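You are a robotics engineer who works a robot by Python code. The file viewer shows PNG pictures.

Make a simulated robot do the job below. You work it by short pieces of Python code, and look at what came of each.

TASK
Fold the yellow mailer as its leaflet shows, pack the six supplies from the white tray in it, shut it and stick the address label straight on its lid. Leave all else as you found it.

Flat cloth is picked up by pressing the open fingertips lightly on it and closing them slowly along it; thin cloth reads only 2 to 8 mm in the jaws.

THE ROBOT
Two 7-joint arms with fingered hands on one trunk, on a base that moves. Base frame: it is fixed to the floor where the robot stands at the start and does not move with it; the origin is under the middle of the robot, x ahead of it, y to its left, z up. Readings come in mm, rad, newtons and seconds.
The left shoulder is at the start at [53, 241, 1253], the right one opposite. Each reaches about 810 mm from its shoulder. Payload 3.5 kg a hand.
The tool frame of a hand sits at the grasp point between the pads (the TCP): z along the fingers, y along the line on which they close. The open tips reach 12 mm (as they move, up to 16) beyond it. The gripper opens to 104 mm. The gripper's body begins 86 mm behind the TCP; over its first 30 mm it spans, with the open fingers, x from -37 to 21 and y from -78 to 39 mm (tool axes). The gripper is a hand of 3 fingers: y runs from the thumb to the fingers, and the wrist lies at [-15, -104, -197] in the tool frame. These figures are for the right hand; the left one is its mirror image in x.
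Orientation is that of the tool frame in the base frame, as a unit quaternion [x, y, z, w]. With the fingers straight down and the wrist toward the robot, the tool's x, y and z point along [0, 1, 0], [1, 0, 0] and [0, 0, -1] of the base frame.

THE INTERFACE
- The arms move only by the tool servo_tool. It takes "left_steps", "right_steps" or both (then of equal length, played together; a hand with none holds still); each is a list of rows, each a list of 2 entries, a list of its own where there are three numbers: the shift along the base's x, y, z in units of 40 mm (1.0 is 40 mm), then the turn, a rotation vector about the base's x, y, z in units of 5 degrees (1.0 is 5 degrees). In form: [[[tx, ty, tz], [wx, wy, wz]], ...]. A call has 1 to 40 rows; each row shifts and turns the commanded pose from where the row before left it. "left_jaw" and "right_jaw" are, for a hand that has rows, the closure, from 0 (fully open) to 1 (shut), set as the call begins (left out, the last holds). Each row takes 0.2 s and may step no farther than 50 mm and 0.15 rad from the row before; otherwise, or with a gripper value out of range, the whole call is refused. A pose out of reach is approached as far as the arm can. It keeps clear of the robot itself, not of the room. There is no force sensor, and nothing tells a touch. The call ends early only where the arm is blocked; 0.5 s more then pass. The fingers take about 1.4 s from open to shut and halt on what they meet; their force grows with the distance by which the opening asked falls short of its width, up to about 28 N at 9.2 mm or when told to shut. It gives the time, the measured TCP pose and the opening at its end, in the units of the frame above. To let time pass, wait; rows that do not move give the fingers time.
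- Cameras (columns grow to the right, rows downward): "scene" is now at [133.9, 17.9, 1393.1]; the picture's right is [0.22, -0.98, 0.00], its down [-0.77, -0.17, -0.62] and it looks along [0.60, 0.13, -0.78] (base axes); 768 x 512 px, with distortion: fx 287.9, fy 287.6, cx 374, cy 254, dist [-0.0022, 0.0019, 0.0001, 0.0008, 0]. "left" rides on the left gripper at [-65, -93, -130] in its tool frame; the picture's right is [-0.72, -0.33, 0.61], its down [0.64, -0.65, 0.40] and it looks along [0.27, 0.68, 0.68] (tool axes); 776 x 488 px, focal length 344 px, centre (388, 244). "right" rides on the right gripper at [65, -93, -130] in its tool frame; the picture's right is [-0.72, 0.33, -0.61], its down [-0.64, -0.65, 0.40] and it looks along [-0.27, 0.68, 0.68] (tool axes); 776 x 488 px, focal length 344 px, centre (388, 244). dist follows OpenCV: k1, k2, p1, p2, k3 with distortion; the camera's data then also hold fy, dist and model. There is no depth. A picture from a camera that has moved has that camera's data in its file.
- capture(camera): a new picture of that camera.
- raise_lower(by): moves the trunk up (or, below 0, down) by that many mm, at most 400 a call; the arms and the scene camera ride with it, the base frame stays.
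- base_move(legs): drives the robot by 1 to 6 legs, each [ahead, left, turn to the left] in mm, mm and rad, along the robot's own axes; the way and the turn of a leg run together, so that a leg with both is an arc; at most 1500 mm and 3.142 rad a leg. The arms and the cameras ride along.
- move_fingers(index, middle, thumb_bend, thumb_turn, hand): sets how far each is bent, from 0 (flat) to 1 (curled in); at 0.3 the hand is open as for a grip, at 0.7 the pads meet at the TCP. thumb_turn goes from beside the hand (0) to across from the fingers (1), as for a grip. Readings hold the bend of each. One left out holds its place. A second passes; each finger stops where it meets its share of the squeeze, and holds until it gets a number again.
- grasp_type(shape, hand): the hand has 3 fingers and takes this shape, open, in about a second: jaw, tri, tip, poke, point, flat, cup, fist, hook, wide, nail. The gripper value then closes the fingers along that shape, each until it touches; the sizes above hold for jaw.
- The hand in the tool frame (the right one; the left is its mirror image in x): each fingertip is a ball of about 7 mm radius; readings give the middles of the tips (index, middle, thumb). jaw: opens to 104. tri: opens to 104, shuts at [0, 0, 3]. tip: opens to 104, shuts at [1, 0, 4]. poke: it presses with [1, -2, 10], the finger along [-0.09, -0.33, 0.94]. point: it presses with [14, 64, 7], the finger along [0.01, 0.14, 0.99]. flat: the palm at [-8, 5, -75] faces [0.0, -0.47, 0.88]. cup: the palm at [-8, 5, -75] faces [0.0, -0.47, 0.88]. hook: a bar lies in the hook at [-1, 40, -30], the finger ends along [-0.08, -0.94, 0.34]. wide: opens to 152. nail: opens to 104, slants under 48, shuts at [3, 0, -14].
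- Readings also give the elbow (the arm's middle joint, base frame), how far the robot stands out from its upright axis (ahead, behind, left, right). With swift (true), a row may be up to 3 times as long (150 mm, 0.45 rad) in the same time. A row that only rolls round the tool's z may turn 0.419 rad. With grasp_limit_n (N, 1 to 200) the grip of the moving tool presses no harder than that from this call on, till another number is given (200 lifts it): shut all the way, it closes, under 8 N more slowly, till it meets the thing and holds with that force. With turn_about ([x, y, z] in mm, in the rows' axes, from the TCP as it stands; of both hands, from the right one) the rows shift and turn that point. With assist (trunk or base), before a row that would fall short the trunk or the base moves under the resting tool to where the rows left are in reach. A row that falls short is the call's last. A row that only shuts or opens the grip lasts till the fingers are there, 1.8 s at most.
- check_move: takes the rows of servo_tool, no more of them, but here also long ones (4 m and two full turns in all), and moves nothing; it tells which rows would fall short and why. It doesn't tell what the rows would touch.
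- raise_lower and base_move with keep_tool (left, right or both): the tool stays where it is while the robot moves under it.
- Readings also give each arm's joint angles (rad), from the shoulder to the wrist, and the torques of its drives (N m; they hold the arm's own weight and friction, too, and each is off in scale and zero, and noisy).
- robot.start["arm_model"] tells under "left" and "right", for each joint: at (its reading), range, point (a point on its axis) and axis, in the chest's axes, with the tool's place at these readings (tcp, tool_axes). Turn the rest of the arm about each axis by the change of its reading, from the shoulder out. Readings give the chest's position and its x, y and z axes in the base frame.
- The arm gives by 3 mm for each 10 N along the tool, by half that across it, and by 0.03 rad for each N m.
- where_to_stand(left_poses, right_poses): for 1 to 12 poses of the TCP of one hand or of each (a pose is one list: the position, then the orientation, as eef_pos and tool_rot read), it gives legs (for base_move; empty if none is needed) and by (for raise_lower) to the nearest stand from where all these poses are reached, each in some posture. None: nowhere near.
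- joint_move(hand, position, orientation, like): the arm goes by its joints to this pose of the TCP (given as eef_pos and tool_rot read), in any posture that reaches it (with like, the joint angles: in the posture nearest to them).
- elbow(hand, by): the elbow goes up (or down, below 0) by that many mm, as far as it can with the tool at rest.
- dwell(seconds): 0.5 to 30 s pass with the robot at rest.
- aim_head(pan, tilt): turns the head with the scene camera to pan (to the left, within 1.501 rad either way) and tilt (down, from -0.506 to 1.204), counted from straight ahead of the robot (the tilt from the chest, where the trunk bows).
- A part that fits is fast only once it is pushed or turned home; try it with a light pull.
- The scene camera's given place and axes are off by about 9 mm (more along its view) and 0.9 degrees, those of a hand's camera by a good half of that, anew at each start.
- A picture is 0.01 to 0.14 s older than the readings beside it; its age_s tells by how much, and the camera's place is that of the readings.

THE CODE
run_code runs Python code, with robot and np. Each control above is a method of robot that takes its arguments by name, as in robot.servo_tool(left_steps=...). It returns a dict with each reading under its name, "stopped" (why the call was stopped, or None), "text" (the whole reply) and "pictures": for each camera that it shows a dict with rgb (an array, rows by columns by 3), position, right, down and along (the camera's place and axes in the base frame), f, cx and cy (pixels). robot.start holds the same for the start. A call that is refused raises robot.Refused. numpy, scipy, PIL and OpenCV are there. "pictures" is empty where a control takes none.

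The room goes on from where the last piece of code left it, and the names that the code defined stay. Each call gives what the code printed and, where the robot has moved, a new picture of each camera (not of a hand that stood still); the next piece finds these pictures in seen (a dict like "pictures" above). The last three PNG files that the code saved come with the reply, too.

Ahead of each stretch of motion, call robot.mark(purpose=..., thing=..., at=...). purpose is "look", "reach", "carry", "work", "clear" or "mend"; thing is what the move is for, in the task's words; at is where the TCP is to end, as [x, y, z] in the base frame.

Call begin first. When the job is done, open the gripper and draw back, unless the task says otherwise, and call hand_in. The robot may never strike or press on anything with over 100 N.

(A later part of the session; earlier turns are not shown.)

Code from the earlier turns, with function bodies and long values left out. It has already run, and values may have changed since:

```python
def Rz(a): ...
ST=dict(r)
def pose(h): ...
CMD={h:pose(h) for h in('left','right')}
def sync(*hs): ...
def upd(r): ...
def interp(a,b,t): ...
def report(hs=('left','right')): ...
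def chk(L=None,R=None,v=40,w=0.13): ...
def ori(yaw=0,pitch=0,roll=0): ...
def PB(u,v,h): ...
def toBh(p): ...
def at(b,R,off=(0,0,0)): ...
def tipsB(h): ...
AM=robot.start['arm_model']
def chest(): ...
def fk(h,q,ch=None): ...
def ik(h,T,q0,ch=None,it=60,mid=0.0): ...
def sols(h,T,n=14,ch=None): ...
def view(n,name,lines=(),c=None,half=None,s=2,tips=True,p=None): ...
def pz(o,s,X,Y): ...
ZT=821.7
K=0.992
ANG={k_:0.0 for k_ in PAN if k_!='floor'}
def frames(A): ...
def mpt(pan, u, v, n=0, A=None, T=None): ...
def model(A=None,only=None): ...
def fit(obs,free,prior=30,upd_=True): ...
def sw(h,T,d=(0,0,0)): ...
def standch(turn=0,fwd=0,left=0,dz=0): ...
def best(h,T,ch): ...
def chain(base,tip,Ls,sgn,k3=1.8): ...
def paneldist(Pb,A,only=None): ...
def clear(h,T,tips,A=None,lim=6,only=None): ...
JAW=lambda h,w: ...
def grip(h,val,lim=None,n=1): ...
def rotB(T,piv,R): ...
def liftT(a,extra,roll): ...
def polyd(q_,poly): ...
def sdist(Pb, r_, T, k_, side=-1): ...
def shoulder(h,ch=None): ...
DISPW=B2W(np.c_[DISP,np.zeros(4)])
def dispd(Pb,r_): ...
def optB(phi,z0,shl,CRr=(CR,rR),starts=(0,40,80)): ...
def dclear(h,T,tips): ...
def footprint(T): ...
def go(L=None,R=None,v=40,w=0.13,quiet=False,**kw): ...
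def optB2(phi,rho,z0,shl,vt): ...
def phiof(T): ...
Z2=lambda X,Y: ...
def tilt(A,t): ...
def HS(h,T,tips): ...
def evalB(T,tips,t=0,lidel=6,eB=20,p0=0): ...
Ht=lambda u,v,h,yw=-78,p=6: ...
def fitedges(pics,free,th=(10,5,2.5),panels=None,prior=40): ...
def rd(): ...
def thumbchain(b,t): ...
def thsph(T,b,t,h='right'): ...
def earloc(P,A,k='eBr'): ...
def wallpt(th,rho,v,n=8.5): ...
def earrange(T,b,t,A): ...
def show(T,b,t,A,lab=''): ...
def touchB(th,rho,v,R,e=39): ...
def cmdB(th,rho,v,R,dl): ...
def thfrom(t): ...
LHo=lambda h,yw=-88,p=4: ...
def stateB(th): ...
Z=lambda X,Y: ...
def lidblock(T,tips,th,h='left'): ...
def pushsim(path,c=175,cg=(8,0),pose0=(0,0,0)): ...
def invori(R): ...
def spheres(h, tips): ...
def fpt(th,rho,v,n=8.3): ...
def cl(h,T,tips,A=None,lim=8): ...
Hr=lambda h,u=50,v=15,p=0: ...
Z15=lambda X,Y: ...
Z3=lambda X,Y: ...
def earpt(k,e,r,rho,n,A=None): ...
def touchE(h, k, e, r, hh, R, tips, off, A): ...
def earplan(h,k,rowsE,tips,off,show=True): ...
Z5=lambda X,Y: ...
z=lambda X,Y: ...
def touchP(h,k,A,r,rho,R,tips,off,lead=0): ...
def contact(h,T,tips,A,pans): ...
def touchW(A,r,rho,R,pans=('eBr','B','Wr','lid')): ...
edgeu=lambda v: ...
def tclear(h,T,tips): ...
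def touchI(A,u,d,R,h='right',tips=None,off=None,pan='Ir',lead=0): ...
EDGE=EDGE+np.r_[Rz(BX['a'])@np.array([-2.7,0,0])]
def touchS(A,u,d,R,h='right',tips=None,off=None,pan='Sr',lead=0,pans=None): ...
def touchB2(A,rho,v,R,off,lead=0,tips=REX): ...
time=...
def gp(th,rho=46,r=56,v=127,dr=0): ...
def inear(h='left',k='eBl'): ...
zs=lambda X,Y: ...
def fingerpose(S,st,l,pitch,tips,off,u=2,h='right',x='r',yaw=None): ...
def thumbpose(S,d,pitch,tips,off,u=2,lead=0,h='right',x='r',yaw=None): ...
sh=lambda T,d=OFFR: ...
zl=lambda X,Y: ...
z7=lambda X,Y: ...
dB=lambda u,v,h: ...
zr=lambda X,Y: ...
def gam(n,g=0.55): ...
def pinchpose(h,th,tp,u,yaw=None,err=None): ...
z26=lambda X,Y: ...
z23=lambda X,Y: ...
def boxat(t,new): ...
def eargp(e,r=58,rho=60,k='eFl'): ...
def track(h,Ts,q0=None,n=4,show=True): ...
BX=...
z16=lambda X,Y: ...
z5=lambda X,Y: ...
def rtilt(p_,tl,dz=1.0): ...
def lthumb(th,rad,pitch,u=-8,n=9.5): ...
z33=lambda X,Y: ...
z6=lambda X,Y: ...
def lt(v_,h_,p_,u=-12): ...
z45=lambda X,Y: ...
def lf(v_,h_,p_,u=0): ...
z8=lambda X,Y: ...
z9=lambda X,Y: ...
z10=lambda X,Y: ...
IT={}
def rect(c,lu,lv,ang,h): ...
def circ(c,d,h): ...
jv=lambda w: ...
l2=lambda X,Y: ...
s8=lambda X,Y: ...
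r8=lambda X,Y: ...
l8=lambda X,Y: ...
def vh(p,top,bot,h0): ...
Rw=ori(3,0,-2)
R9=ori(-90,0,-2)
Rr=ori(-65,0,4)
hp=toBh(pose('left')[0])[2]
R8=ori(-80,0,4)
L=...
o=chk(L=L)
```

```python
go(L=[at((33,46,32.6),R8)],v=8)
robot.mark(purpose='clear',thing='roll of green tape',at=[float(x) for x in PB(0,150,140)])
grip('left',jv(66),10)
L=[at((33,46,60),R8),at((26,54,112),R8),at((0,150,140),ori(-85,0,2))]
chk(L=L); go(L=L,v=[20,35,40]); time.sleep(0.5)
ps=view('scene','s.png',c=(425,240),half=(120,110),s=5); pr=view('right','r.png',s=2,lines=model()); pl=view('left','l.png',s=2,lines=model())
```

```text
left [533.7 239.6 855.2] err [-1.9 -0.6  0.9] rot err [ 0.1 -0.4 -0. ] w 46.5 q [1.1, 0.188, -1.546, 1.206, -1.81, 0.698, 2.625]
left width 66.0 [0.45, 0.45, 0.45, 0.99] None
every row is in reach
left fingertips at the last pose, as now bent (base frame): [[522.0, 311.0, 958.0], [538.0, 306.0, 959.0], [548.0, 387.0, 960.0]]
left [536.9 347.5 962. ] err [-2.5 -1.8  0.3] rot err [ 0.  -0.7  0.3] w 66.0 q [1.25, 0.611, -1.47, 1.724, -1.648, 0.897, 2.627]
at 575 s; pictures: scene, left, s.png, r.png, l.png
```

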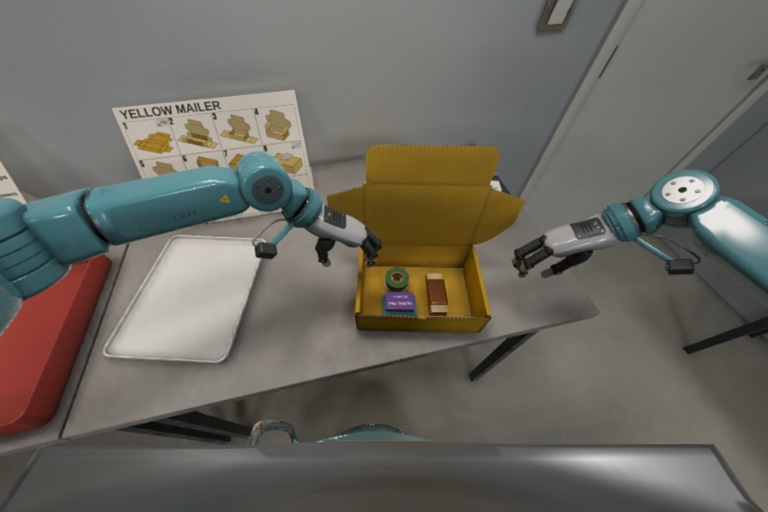

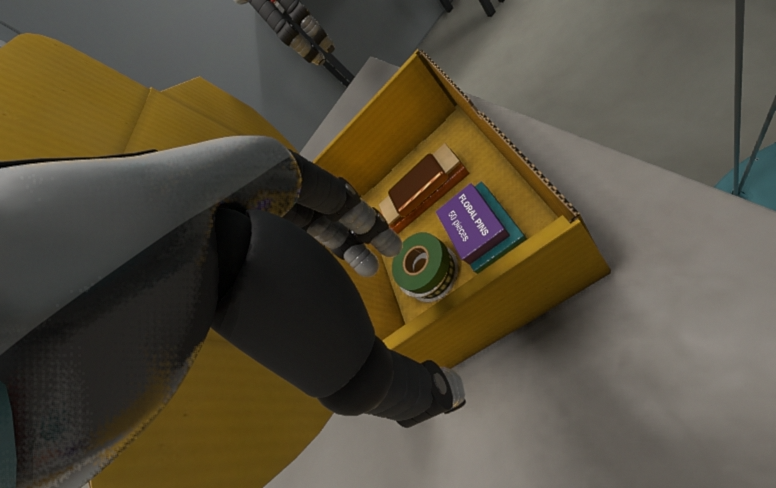

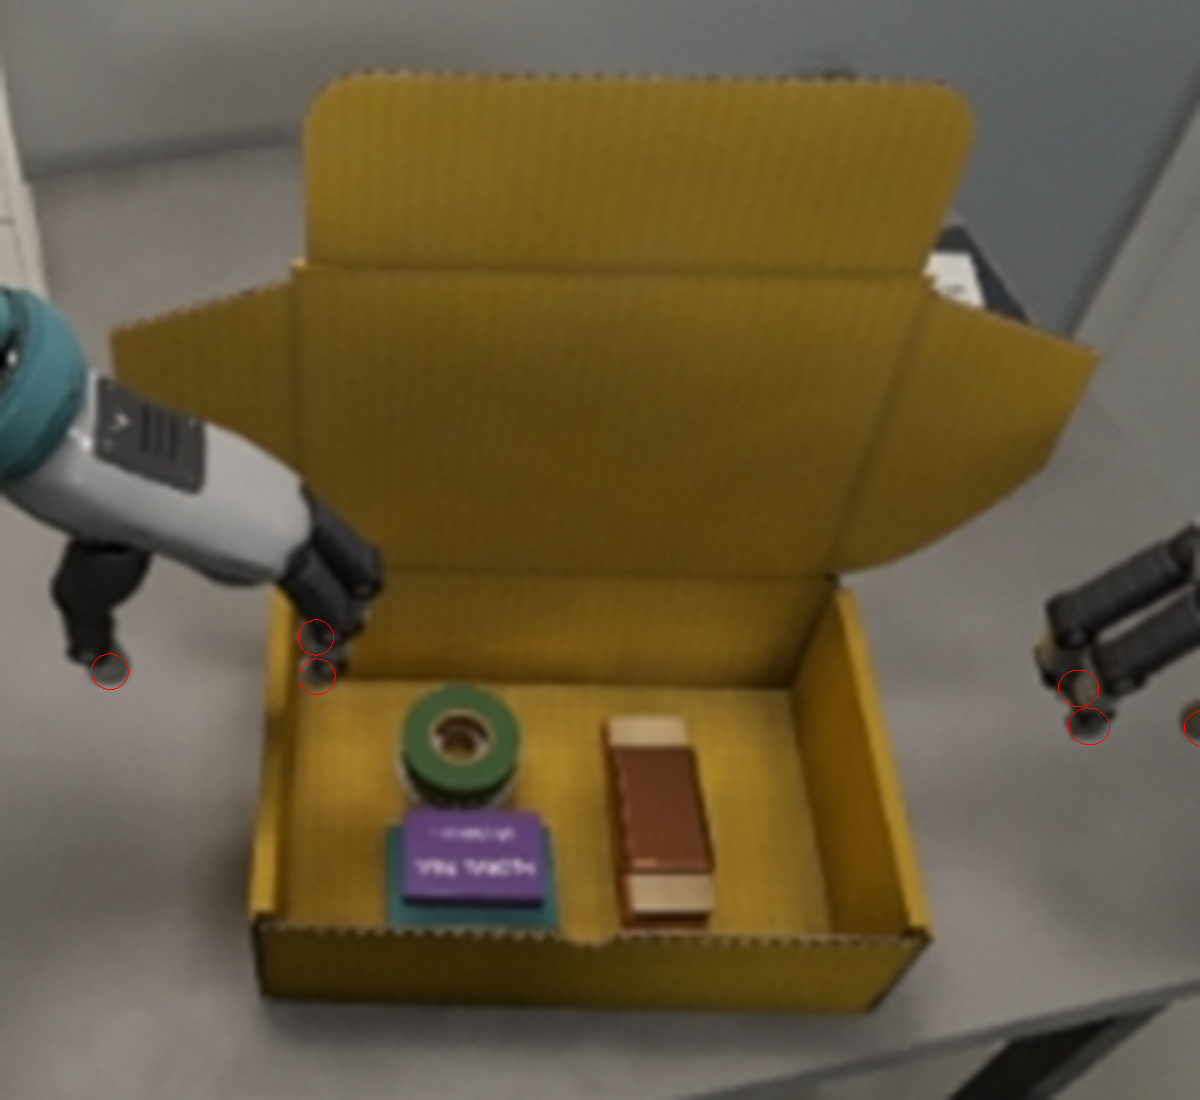

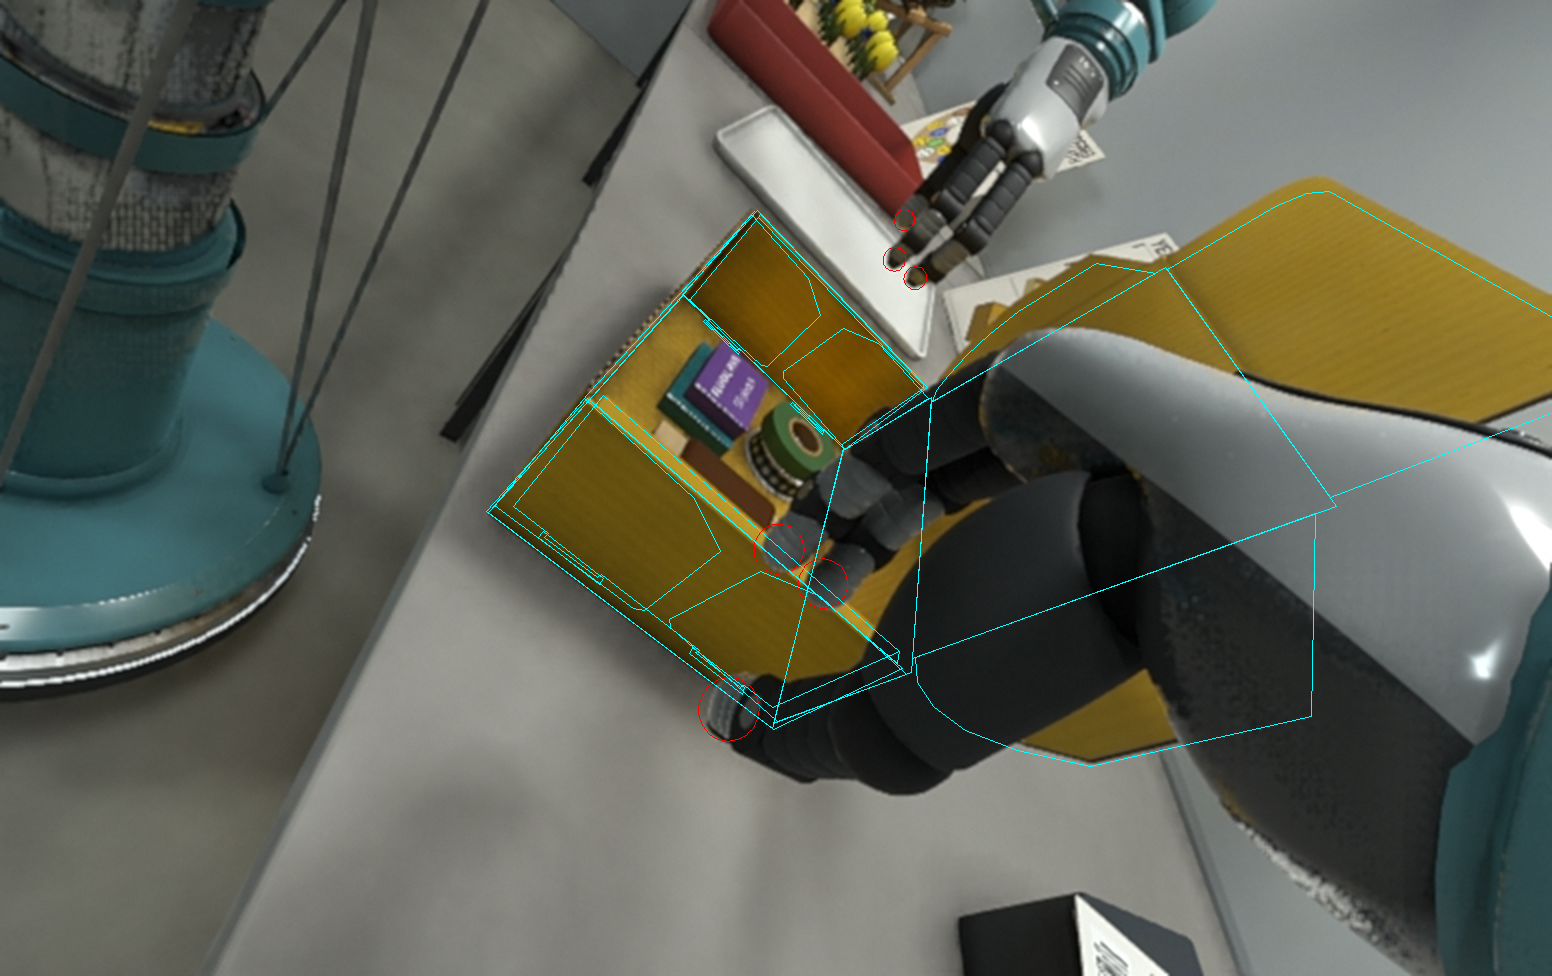

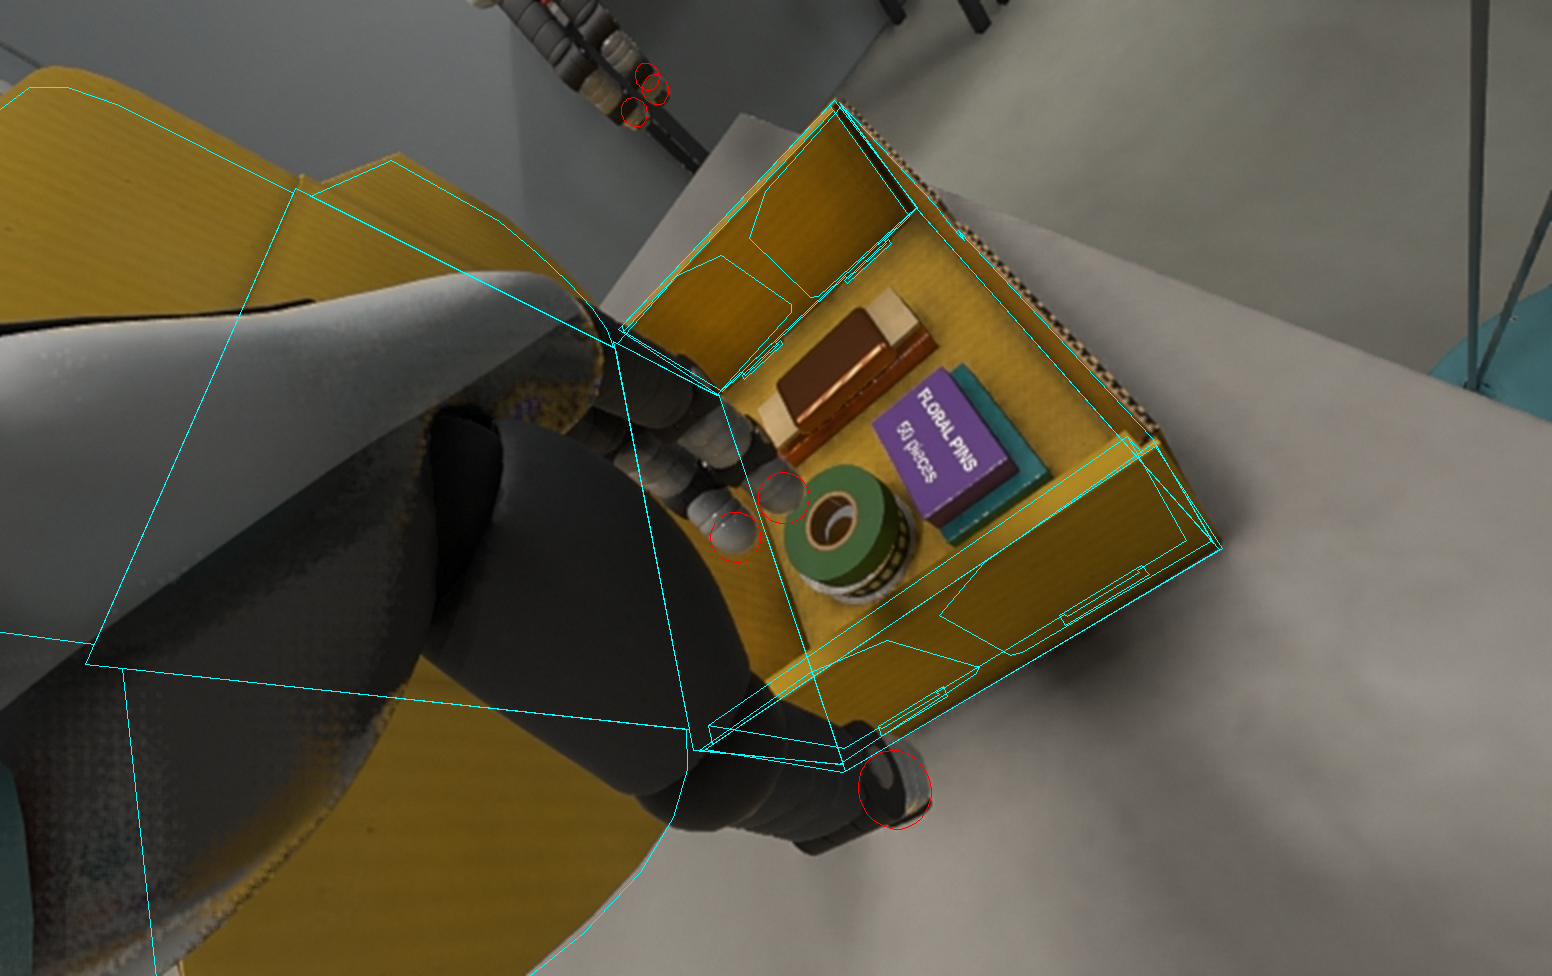

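```python
for h in('left','right'): print(h,np.array(AM[h]['range']).round(2).tolist(),toBh(fk(h,np.array(ST[h+'_joint angles']))[2][1]).round())
print(ST['trunk travel left (down, up)'],ST['stands out'],ST['robot x, y, heading'],toBh(EDGE).round(),toBh(np.c_[DISPW[:,:2],np.full(len(DISPW),ZT)]).round())
view('scene','s.png',c=(425,240),half=(120,110),s=6,p=ps,lines=model(only=['lid','tuck','Wl','Wr','B','F']),tips=False)
```

```text
left [[-1.15, 2.97], [-0.4, 2.57], [-2.57, 2.57], [0.03, 2.51], [-2.86, 2.86], [-2.01, 2.01], [-3.0, 3.0]] [-401.  326.  467.]
right [[-1.15, 2.97], [-0.4, 2.57], [-2.57, 2.57], [0.03, 2.51], [-2.86, 2.86], [-2.01, 2.01], [-3.0, 3.0]] [-386. -155.  467.]
[-385.0, 369.0] [491.0, 240.0, 455.0, 562.0] [105.5, 436.2, -0.312] [[-233.  388.    0.]
 [ -66. -282.    0.]] [[ 197. -160.    0.]
 [ 220. -279.    0.]
 [ 366. -238.    0.]
 [ 337. -125.    0.]]
at 575 s; pictures: s.png
```

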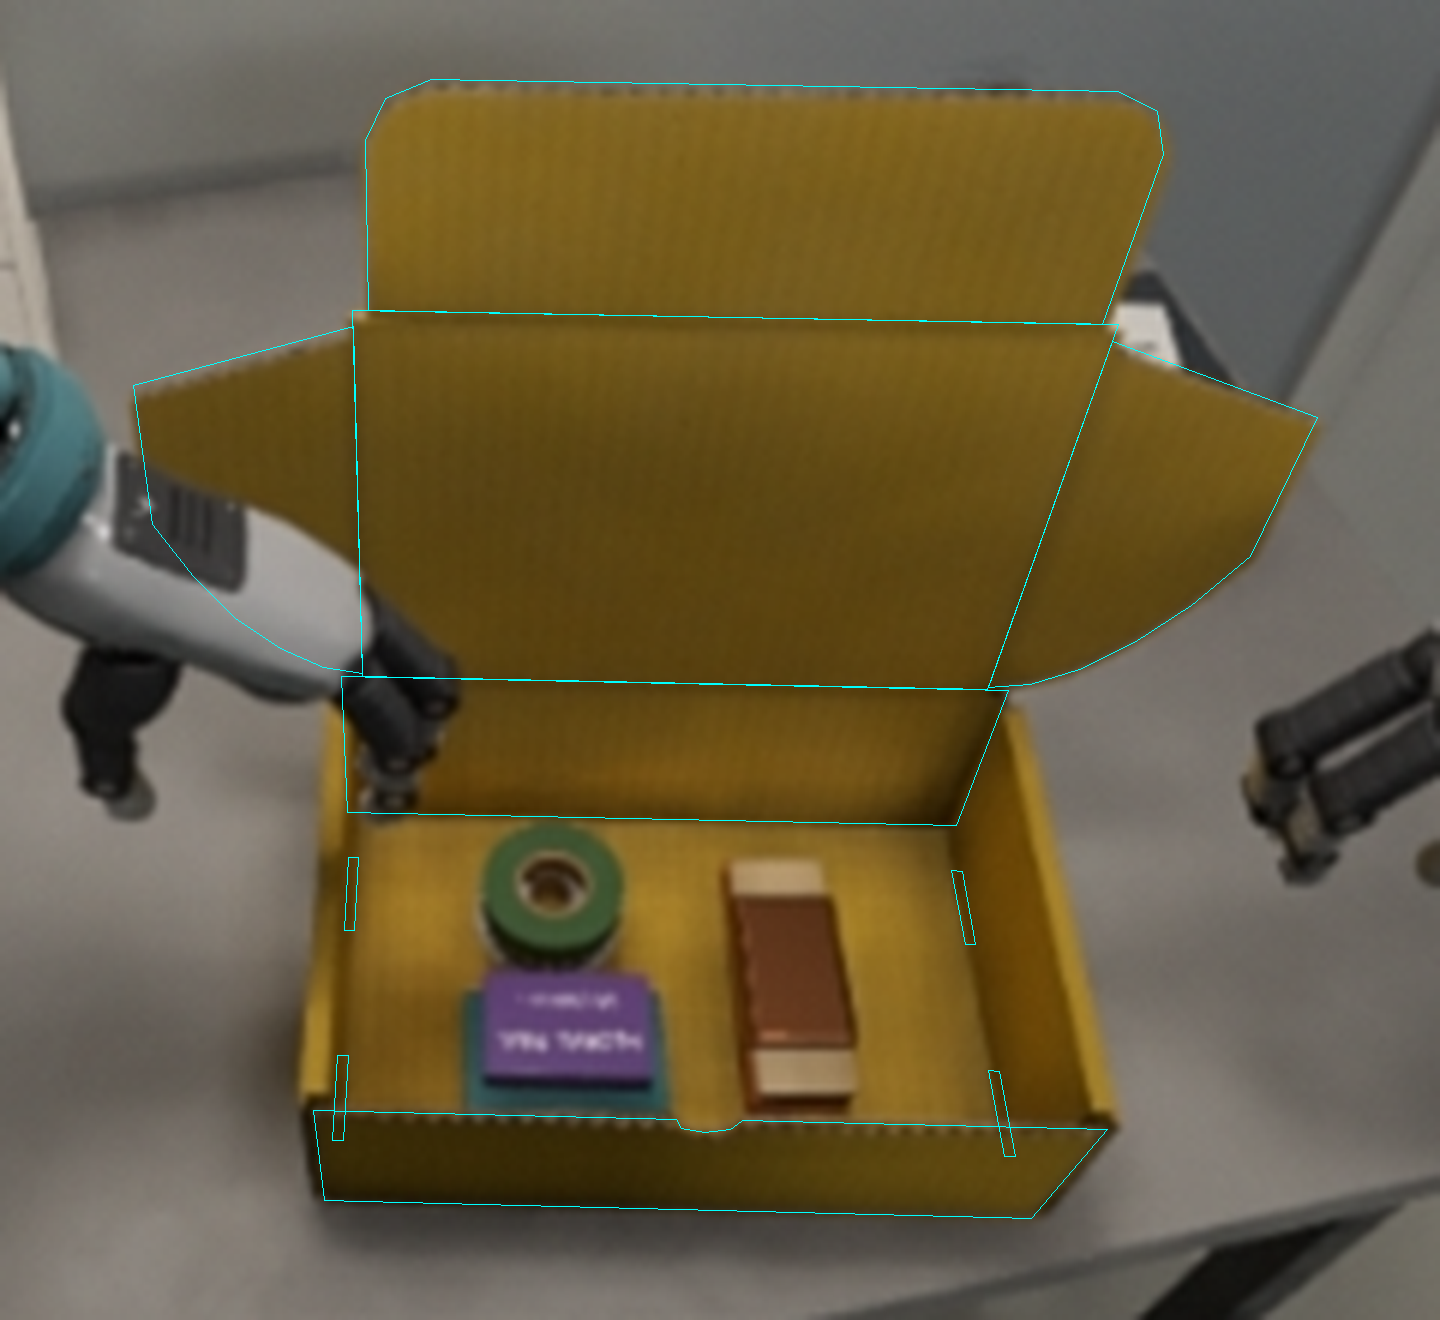

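```python
s6=lambda X,Y:pz((305,130),6,X,Y)
obs=[(pl,l2(399,153),('Wr',300,-193.5)),(pl,l2(303,175),('lid',332,-120)),(pr,l2(1100,254),('Wl',300,193.5)),(pr,l2(1165,258),('lid',332,120)),(pr,l2(1090,764),('Wr',240,-193.5)),
(ps,s6(135,395),('Wl',300,193.5)),(ps,s6(1320,425),('Wr',300,-193.5)),(ps,s6(352,318),('lid',332,120)),(ps,s6(1122,332),('lid',332,-120)),(ps,s6(1255,558),('Wr',240,-193.5))]
fit(obs,['lid','Wl','Wr'],prior=100)
print(K)
def Bm(): return Rz(BX['a'])
def panpose(pan,u,v,A,ydir,zdir,Ah=None,n=0):
    # TCP on a panel point; tool y and z given in the panel's flat axes (taken at angles Ah)
    P=mpt(pan,u,v,n,A=A); F_=frames(Ah or A)[pan][:3,:3]
    y=F_@np.array(ydir,float); z=F_@np.array(zdir,float); y/=np.linalg.norm(y); z-=y*(y@z); z/=np.linalg.norm(z)
    Rm=Bm()@np.c_[np.cross(y,z),y,z]; return at(P,Rm,(0,0,3))
def AA(**k): A=dict(ANG); A.update(k); return A
def wingT(h,W,Wh,al,lid=None,lidh=None,B=None,s=116,d=55):
    sg=1 if h=='left' else -1; k='W'+h[0]; lid=ANG['lid'] if lid is None else lid; B=ANG['B'] if B is None else B
    A=AA(**{k:W},lid=lid,B=B); Ah=AA(**{k:Wh},lid=lid if lidh is None else lidh,B=B); a=np.radians(al)
    return panpose(k,168+s,sg*(120+d),A,(0,0,1),(-np.sin(a),-sg*np.cos(a),0),Ah)
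for h in('left','right'):
  for al in (20,40,60,80):
    for lag in (0,25):
        T=wingT(h,0,lag,al); ss=sols(h,T,n=8)
        print(h,al,lag,sw(h,T),[(q.round(1).tolist(),round(m,2)) for q,m,e in ss[:2]])
```

```text
{'lid': 1.4, 'Wl': -2.1, 'Wr': 0.9} res [2.1 0.9 3.7 2.6 1.3 0.7 0.2 0.9 1.  0.5]
0.992
left 20 0 (640, array([209., 356., 274.])) []
left 20 25 (559, array([123., 383., 280.])) [([1.3, 0.4, -1.6, 0.8, -0.3, 1.4, -0.0], np.float64(0.57)), ([1.2, 0.4, -1.2, 0.8, -0.7, 1.5, 0.1], np.float64(0.5))]
left 40 0 (629, array([213., 317., 331.])) []
left 40 25 (560, array([143., 348., 336.])) [([1.4, 0.4, -1.5, 0.8, -0.6, 1.5, 0.4], np.float64(0.52)), ([1.1, 0.2, -0.7, 0.8, 1.7, -1.7, -2.6], np.float64(0.26))]
left 60 0 (627, array([216., 261., 372.])) []
left 60 25 (578, array([170., 296., 375.])) [([1.5, 0.1, -1.5, 0.4, -0.9, 1.7, 0.6], np.float64(0.29)), ([1.6, -0.3, 2.1, 0.4, 1.7, 1.9, 0.2], np.float64(0.11))]
left 80 0 (636, array([218., 194., 391.])) []
left 80 25 (611, array([199., 236., 392.])) []
right 20 0 (657, array([ 209., -356.,  274.])) []
right 20 25 (588, array([ 123., -383.,  280.])) []
right 40 0 (635, array([ 213., -317.,  331.])) []
right 40 25 (578, array([ 143., -348.,  336.])) [([1.4, 0.6, -1.6, 0.4, -0.6, 1.9, 0.1], np.float64(0.16)), ([1.6, 0.3, 2.5, 0.4, 1.4, 2.0, -0.3], np.float64(0.0))]
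right 60 0 (618, array([ 216., -261.,  372.])) []
right 60 25 (580, array([ 170., -296.,  375.])) [([1.5, 0.4, -1.6, 0.4, -0.8, 1.9, 0.3], np.float64(0.09)), ([1.6, 0.2, 2.3, 0.3, 1.4, 2.0, -0.1], np.float64(0.0))]
right 80 0 (609, array([ 218., -194.,  391.])) []
right 80 25 (595, array([ 199., -236.,  392.])) []
at 575 s; pictures: none, as the robot has not moved
```

```python
def tuckT(h,T,Th,beta=20,l=55,v=97,out=0,lid=None):
    sg=1 if h=='left' else -1; lid=ANG['lid'] if lid is None else lid; b=np.radians(beta)
    X=panpose('tuck',332+l,sg*v,AA(tuck=T,lid=lid),(0,0,-1),(-np.sin(b),-sg*np.cos(b),0),AA(tuck=Th,lid=lid))
    return (X[0]-X[1][:,2]*out,X[1])
back=lambda X,d:(X[0]-X[1][:,2]*d,X[1])
def trk(h,Ts,d=(0,0,0),q0=None,n=4,names=None):
    c,Rc=chest(); ch=(c+dB(*d),Rc); q=np.array(ST[h+'_joint angles'] if q0 is None else q0); lo,hi=np.array(AM[h]['range']).T
    prev=fk(h,q,ch)[:2]
    for i,T in enumerate(Ts):
        w_=0
        for k in range(1,n+1): q,e=ik(h,interp(prev,T,k/n),q,ch,mid=0.3,it=40); w_=max(w_,e)
        prev=T; print('  ',names[i] if names else i,toBh(T[0]).round(),q.round(2),'e',round(w_,3),'m',np.minimum(q-lo,hi-q).min().round(2),'sw',sw(h,T,d),'elb',toBh(fk(h,q,ch)[2][3]).round())
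    return q
for h in('left','right'):
    print(h)
    Ts=[tuckT(h,1,1,out=50),tuckT(h,1,1),tuckT(h,50,50),tuckT(h,105,105),tuckT(h,75,80,out=60),back(wingT(h,0,28,50),50),wingT(h,0,28,50),wingT(h,50,62,50),wingT(h,98,95,50),wingT(h,98,95,50,lid=28,lidh=24),wingT(h,98,95,50,lid=53,lidh=45)]
    trk(h,Ts,d=(20,-86,0),n=6)
print(cl('left',sh(CMD['left'],dB(20,-86,0)),JAW('left',66),lim=30))
```

```text
left
   0 [107. 146. 319.] [ 1.87  0.98 -2.19  1.79  0.66  0.21  2.28] e 0.0 m 0.38 sw (408, array([  6., 336., 377.])) elb [-202.  483.  494.]
   1 [106.  99. 302.] [ 1.68  0.92 -1.98  1.81  1.04  0.07  1.85] e 0.0 m 0.59 sw (403, array([  5., 289., 360.])) elb [-183.  469.  464.]
   2 [ 63.  99. 285.] [ 0.67  0.9  -1.06  1.81  0.7   0.41  1.01] e 0.0 m 0.7 sw (402, array([-47., 289., 247.])) elb [-259.  464.  304.]
   3 [ 49.  99. 235.] [ 0.61  0.49 -0.89  1.07  0.07  1.4   0.68] e 0.0 m 0.61 sw (527, array([ 16., 289., 123.])) elb [-226.  366.  240.]
   4 [ 31. 155. 269.] [ 0.4   0.8  -0.75  1.56  0.2   0.97  1.01] e 0.0 m 0.96 sw (453, array([-46., 346., 181.])) elb [-294.  446.  263.]
   5 [ 87. 204. 240.] [ 1.49  0.68 -1.54  1.02 -0.71  1.59  0.55] e 0.0 m 0.42 sw (533, array([136., 354., 398.])) elb [-135.  414.  431.]
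   6 [ 99. 175. 201.] [ 1.42  0.56 -1.53  0.9  -0.74  1.56  0.5 ] e 0.0 m 0.45 sw (546, array([148., 326., 359.])) elb [-121.  384.  409.]
   7 [ 57. 155. 204.] [ 1.17  0.94 -1.26  1.77 -1.19  0.88  1.37] e 0.0 m 0.75 sw (412, array([ 15., 301., 368.])) elb [-206.  472.  383.]
   8 [ 44. 111. 205.] [ 0.54  0.52 -0.57  2.15 -2.36  1.29  2.31] e 0.0 m 0.37 sw (328, array([-68., 205., 374.])) elb [-240.  380.  238.]
   9 [ -5. 111. 171.] [-0.16  0.08 -0.21  2.34 -2.63  1.03  1.5 ] e 0.0 m 0.17 sw (279, array([-173.,  205.,  284.])) elb [-423.  257.  168.]
   10 [-32. 111. 122.] [-0.42  0.2  -0.28  2.11 -1.95  0.31  0.56] e 0.0 m 0.41 sw (338, array([-230.,  205.,  167.])) elb [-496.  288.  192.]
right
   0 [ 107. -146.  319.] [ 0.51  0.69 -0.23  1.86  1.42 -0.91  0.86] e 0.0 m 0.66 sw (394, array([   6., -336.,  377.])) elb [-235. -425.  265.]
   1 [106. -99. 302.] [ 0.54  0.66 -0.38  1.88  1.28 -0.81  0.97] e 0.0 m 0.63 sw (389, array([   5., -289.,  360.])) elb [-226. -412.  260.]
   2 [ 63. -99. 285.] [ 0.13  0.21  0.02  1.87  1.79 -0.78 -0.57] e 0.0 m 0.61 sw (390, array([ -47., -289.,  247.])) elb [-318. -304.  175.]
   3 [ 49. -99. 235.] [ 0.36  0.01  0.21  1.16  2.22 -1.63 -1.93] e 0.0 m 0.38 sw (516, array([  16., -289.,  123.])) elb [-253. -246.  186.]
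   4 [  31. -155.  269.] [ 0.15  0.06  0.32  1.62  2.13 -1.32 -1.29] e 0.0 m 0.46 sw (441, array([ -46., -346.,  181.])) elb [-314. -266.  170.]
   5 [  87. -204.  240.] [ 1.16  0.71 -0.9   1.14  2.05 -1.75 -2.39] e 0.0 m 0.26 sw (518, array([ 136., -354.,  398.])) elb [-136. -414.  371.]
   6 [  99. -175.  201.] [ 1.13  0.6  -0.91  1.04  1.98 -1.71 -2.46] e 0.0 m 0.3 sw (532, array([ 148., -326.,  359.])) elb [-125. -386.  355.]
   7 [  57. -155.  204.] [ 0.73  0.86 -0.67  1.84  1.68 -1.14 -1.65] e 0.0 m 0.68 sw (398, array([  15., -301.,  368.])) elb [-213. -454.  315.]
   8 [  44. -111.  205.] [ 0.8   0.84 -0.93  2.2   0.8  -1.02 -0.5 ] e 0.0 m 0.31 sw (314, array([ -68., -205.,  374.])) elb [-201. -444.  314.]
   9 [  -5. -111.  171.] [ 0.29  0.88 -0.91  2.39 -0.05 -0.76 -0.38] e 0.0 m 0.13 sw (268, array([-173., -205.,  284.])) elb [-296. -456.  266.]
   10 [ -32. -111.  122.] [-0.26  0.62 -0.63  2.13 -1.18 -0.24  0.04] e 0.0 m 0.38 sw (331, array([-230., -205.,  167.])) elb [-422. -403.  218.]
{}
at 575 s; pictures: none, as the robot has not moved
```

```python
robot.mark(purpose='reach',thing='tuck flap of the lid',at=[float(x) for x in tuckT('left',1,1)[0]])
o=upd(robot.base_move(legs=[[9,-86,0]])); print(o['stopped'],o['robot x, y, heading']); sync('left','right'); report(); print(toBh(pose('left')[0]),toBh(pose('right')[0]))
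time.sleep(0.5)
ps=view('scene','s.png',c=(0,0,170),half=(130,120),s=5,lines=model(only=['lid','tuck','Wl','Wr','B','F'])); pl=view('left','l.png',s=2,lines=model(only=['lid','tuck','Wl','Wr','B','F','Sl','Sr'])); pr=view('right','r.png',s=2,lines=model(only=['lid','tuck','Wl','Wr','B','F','Sl','Sr']))
```

```text
None [90.2, 353.0, -0.31]
left [520.1 265.4 963.5] err [0. 0. 0.] rot err [0. 0. 0.] w 66.0 q [1.25, 0.609, -1.47, 1.723, -1.648, 0.899, 2.63]
right [389.9 -70.9 957.5] err [0. 0. 0.] rot err [0. 0. 0.] w 33.8 q [0.59, 1.03, -0.595, 1.522, 1.911, -1.346, -1.398]
[  9.93  64.51 141.8 ] [   0.05 -295.97  135.8 ]
at 576 s; pictures: scene, right, left, s.png, l.png, r.png
```

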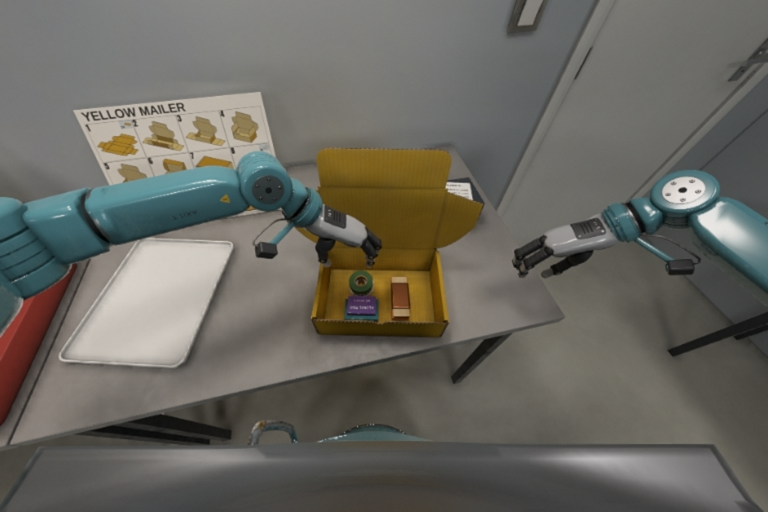

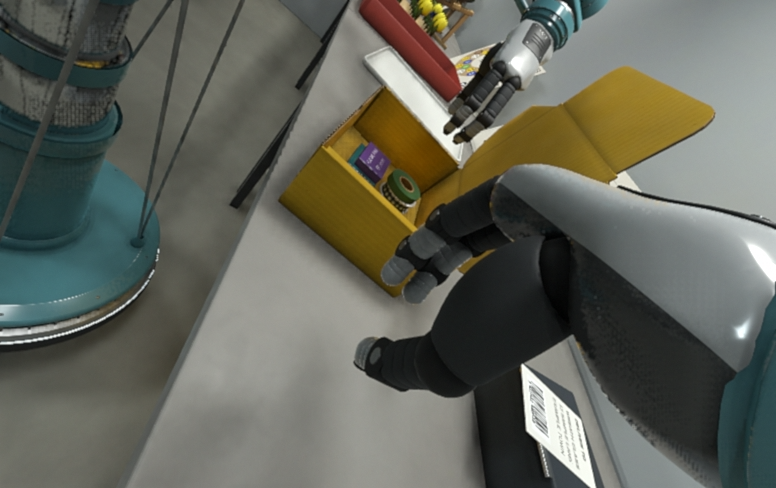

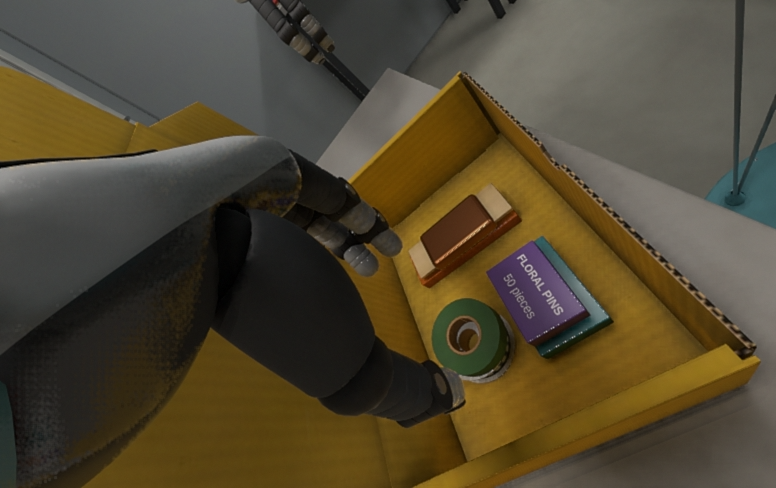

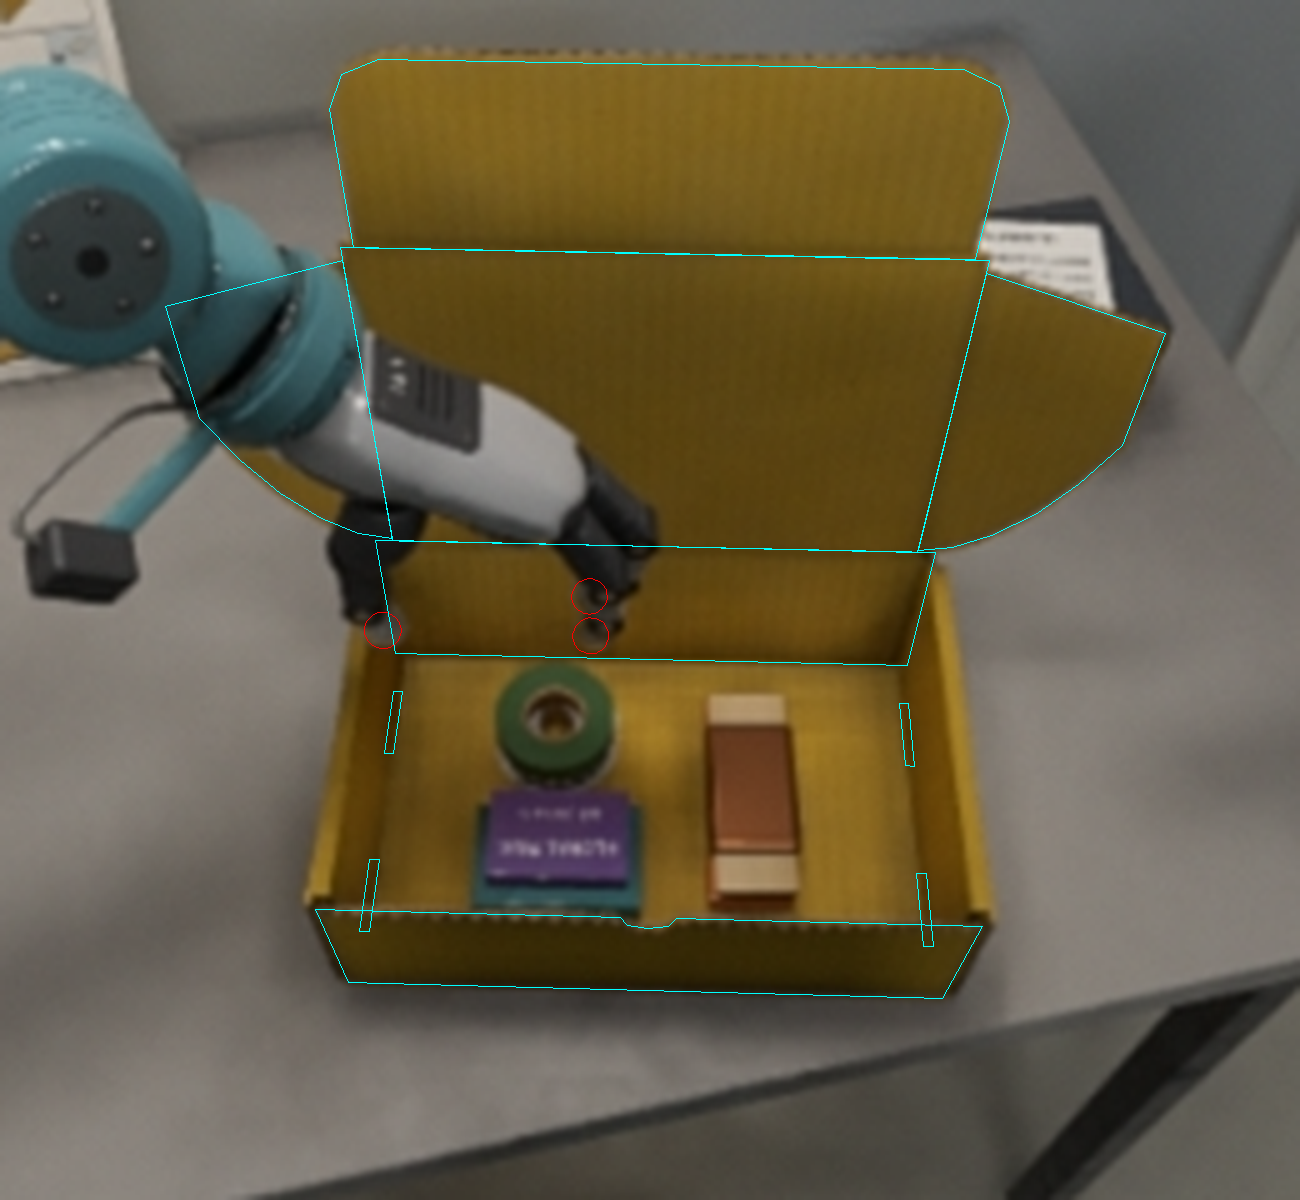

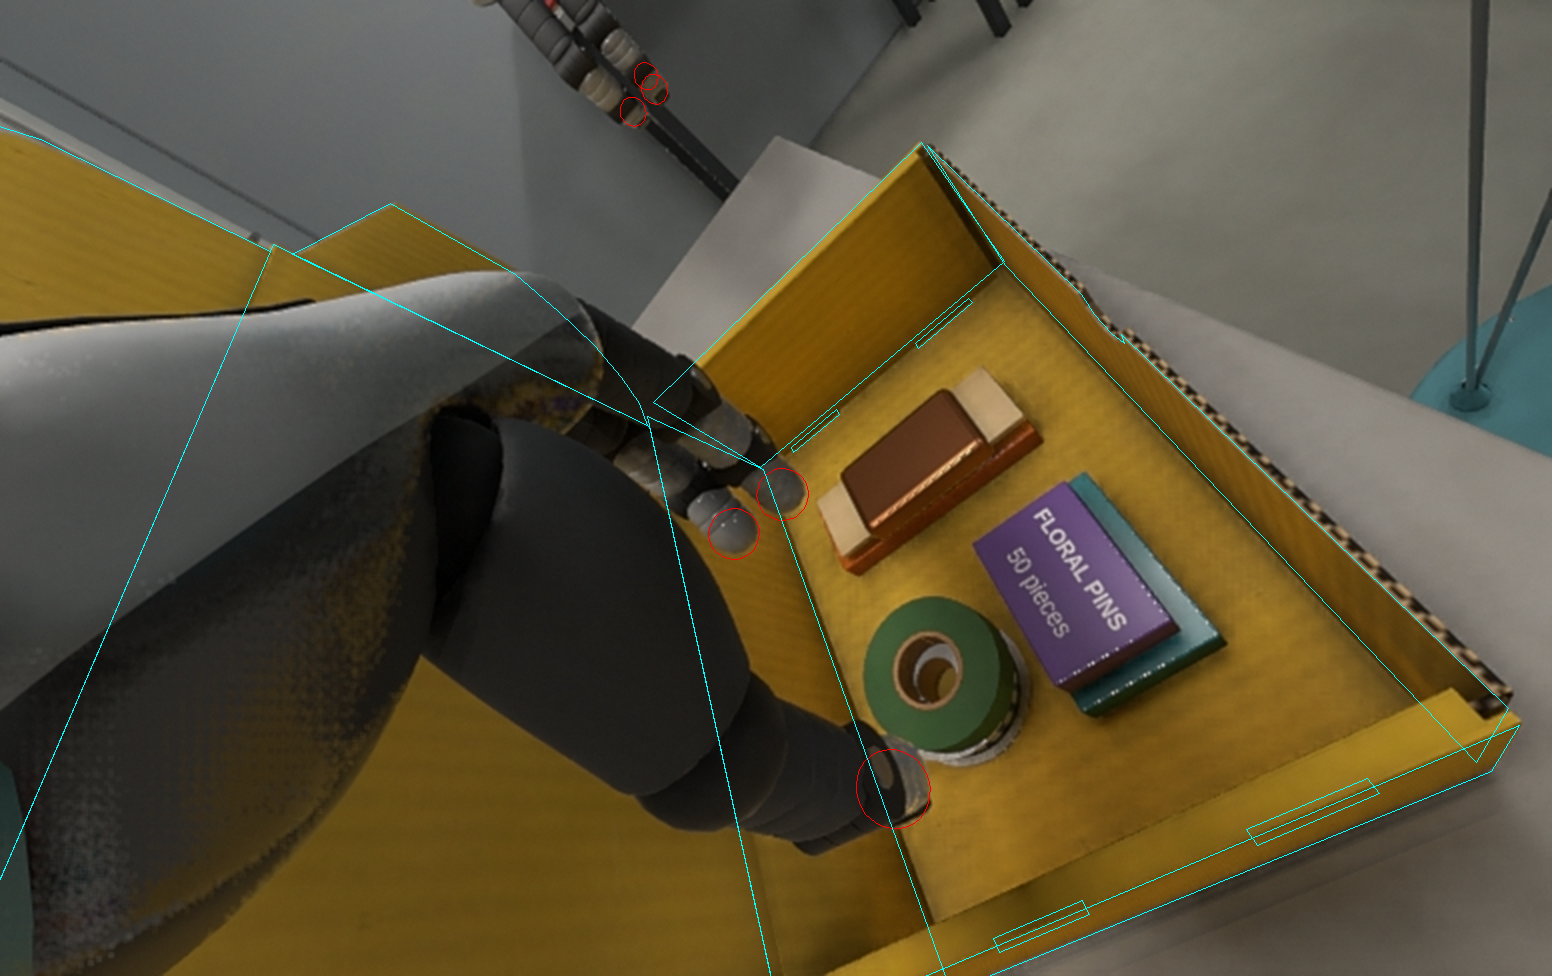

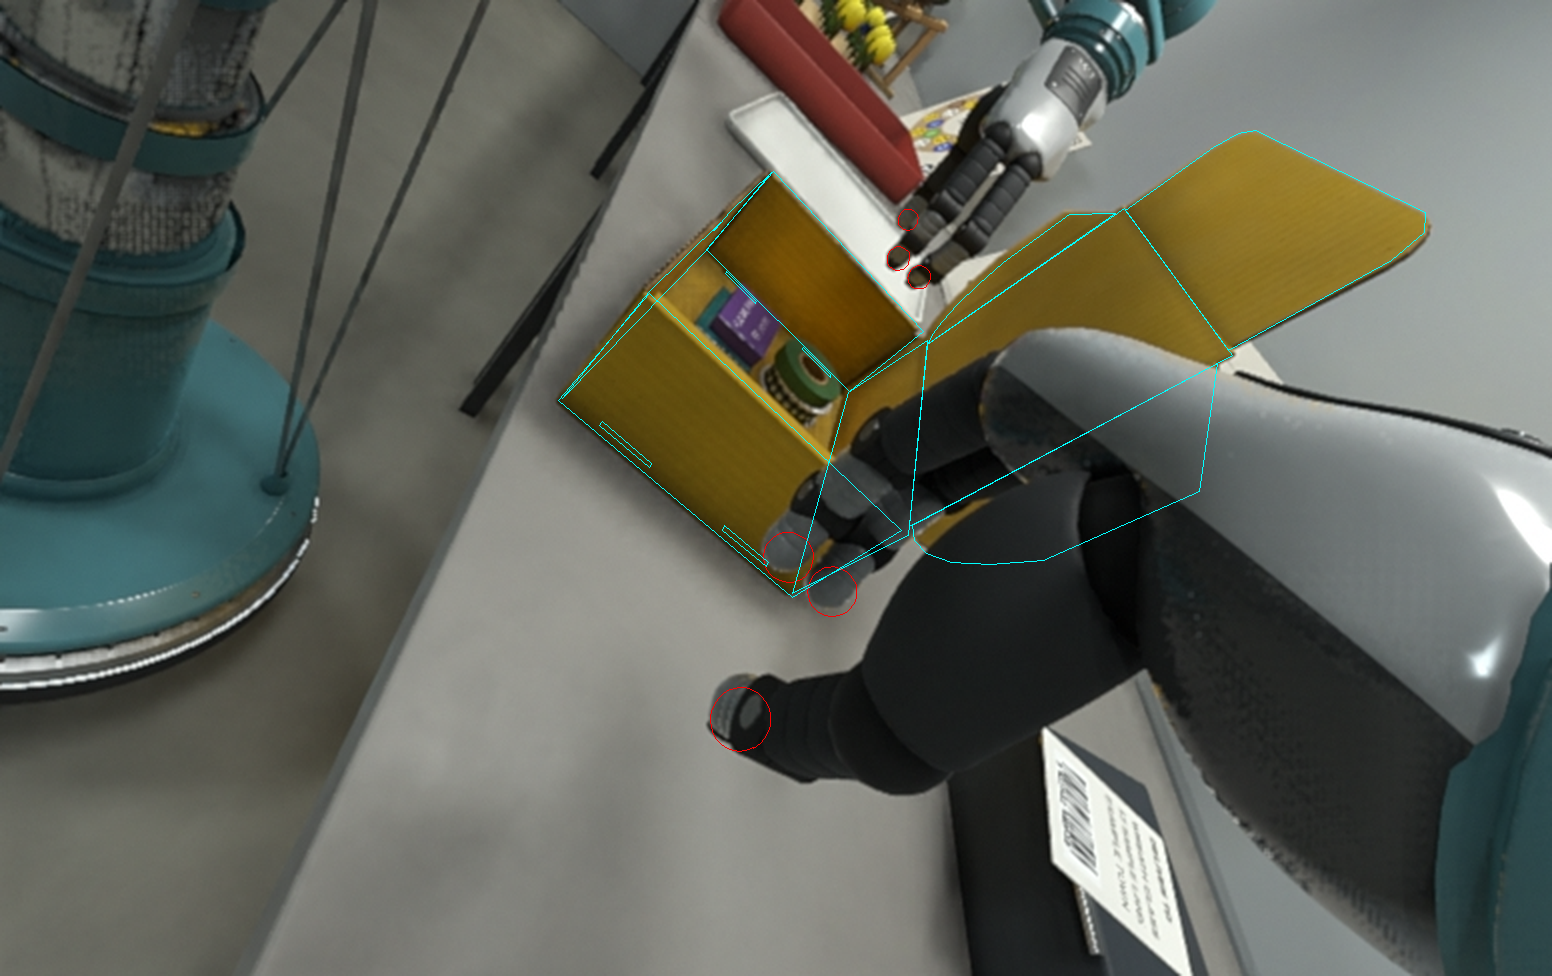

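```python
pr_lab=pr
def scan(h,Ts,tips,A=None,lim=12,n=6,start=None):
    prev=start or CMD[h]
    for i,T in enumerate(Ts):
        worst={}
        for k in range(1,n+1):
            for a,b in cl(h,interp(prev,T,k/n),tips,A,lim).items():
                if a not in worst or b[1]<worst[a][1]: worst[a]=b
        print('  ',h,i,toBh(T[0]).round(),worst); prev=T
W_={}
for h,sg in(('left',1),('right',-1)):
    T1=tuckT(h,1,1,out=55); mid=interp(CMD[h],T1,0.55)
    W_[h]=[(PB(25,sg*(150 if h=='left' else 235),262),mid[1]),T1]
    scan(h,W_[h]+[tuckT(h,1,1)],JAW(h,40))
    for T_ in (30,60,90,108): print('    T',T_,cl(h,tuckT(h,T_,T_),JAW(h,2),AA(tuck=T_),15))
fold={h:[tuckT(h,t,t) for t in (1,20,40,60,80,95,108)] for h in W_}
chk(L=W_['left']+fold['left'],R=W_['right']+fold['right'])
```

```text
left 0 [ 25. 150. 262.] {}
   left 1 [107. 151. 320.] {}
   left 2 [106.  99. 302.] {}
    T 30 {'tuck': ('idx3', -0.2)}
    T 60 {'tuck': ('mid3', -0.2)}
    T 90 {'tuck': ('idx3', -0.2)}
    T 108 {'tuck': ('mid3', -0.2)}
   right 0 [  25. -235.  262.] {}
   right 1 [ 107. -151.  320.] {}
   right 2 [106. -99. 302.] {}
    T 30 {'tuck': ('mid3', -0.2)}
    T 60 {'tuck': ('mid3', -0.2)}
    T 90 {'tuck': ('idx3', -0.2)}
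    T 108 {'tuck': ('mid3', -0.2)}
every row is in reach
left fingertips at the last pose, as now bent (base frame): [[555.0, 284.0, 1092.0], [571.0, 285.0, 1096.0], [579.0, 279.0, 1015.0]]
right fingertips at the last pose, as now bent (base frame): [[496.0, 108.0, 1077.0], [508.0, 97.0, 1081.0], [510.0, 100.0, 1030.0]]
at 576 s; pictures: scene
```

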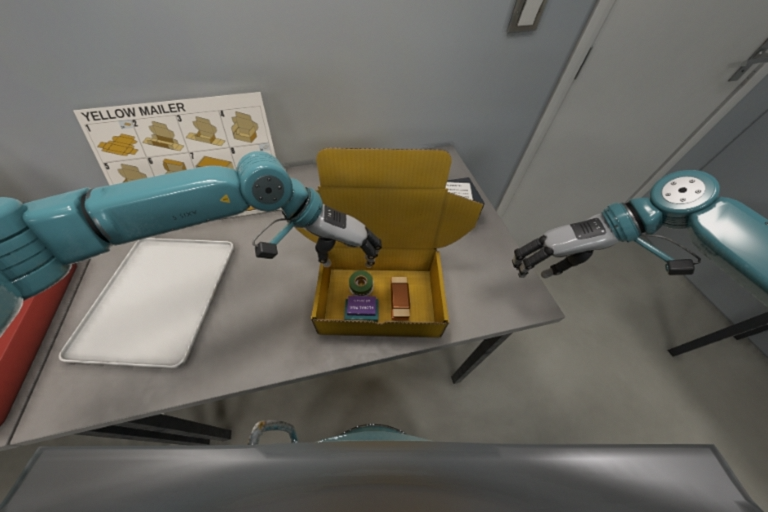

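```python
go(L=W_['left']+[tuckT('left',1,1)],R=W_['right']+[tuckT('right',1,1)],v=[40,35,18],left_jaw=jv(36),right_jaw=jv(36)); time.sleep(0.5)
LID=['lid','tuck','Wl','Wr','B','F']
ps=view('scene','s.png',c=(0,0,190),half=(150,120),s=4,lines=model(only=LID)); pl=view('left','l.png',s=1.6,lines=model(only=LID)); pr=view('right','r.png',s=1.6,lines=model(only=LID))
print(tipsB('left'),tipsB('right'))
```

```text
left [ 622.8  264.7 1122.4] err [ 0.4 -0.9 -0.9] rot err [-0.2  0.1  0.1] w 36.7 q [1.59, 0.911, -1.857, 1.778, 0.019, 0.051, 2.833]
right [ 555.8   79.4 1122.4] err [-0.1  0.4 -0.9] rot err [-0.3 -0.1 -0.1] w 34.8 q [0.916, 0.963, -0.981, 1.854, 1.478, -0.398, 1.087]
[[132.3  92.7 303.9]
 [130.9  99.  287.3]
 [ 81.1  94.9 302.2]] [[130.8 -93.3 303.9]
 [130.6 -98.9 288.5]
 [ 79.5 -95.2 300.8]]
at 580 s; pictures: scene, right, left, s.png, l.png, r.png
```

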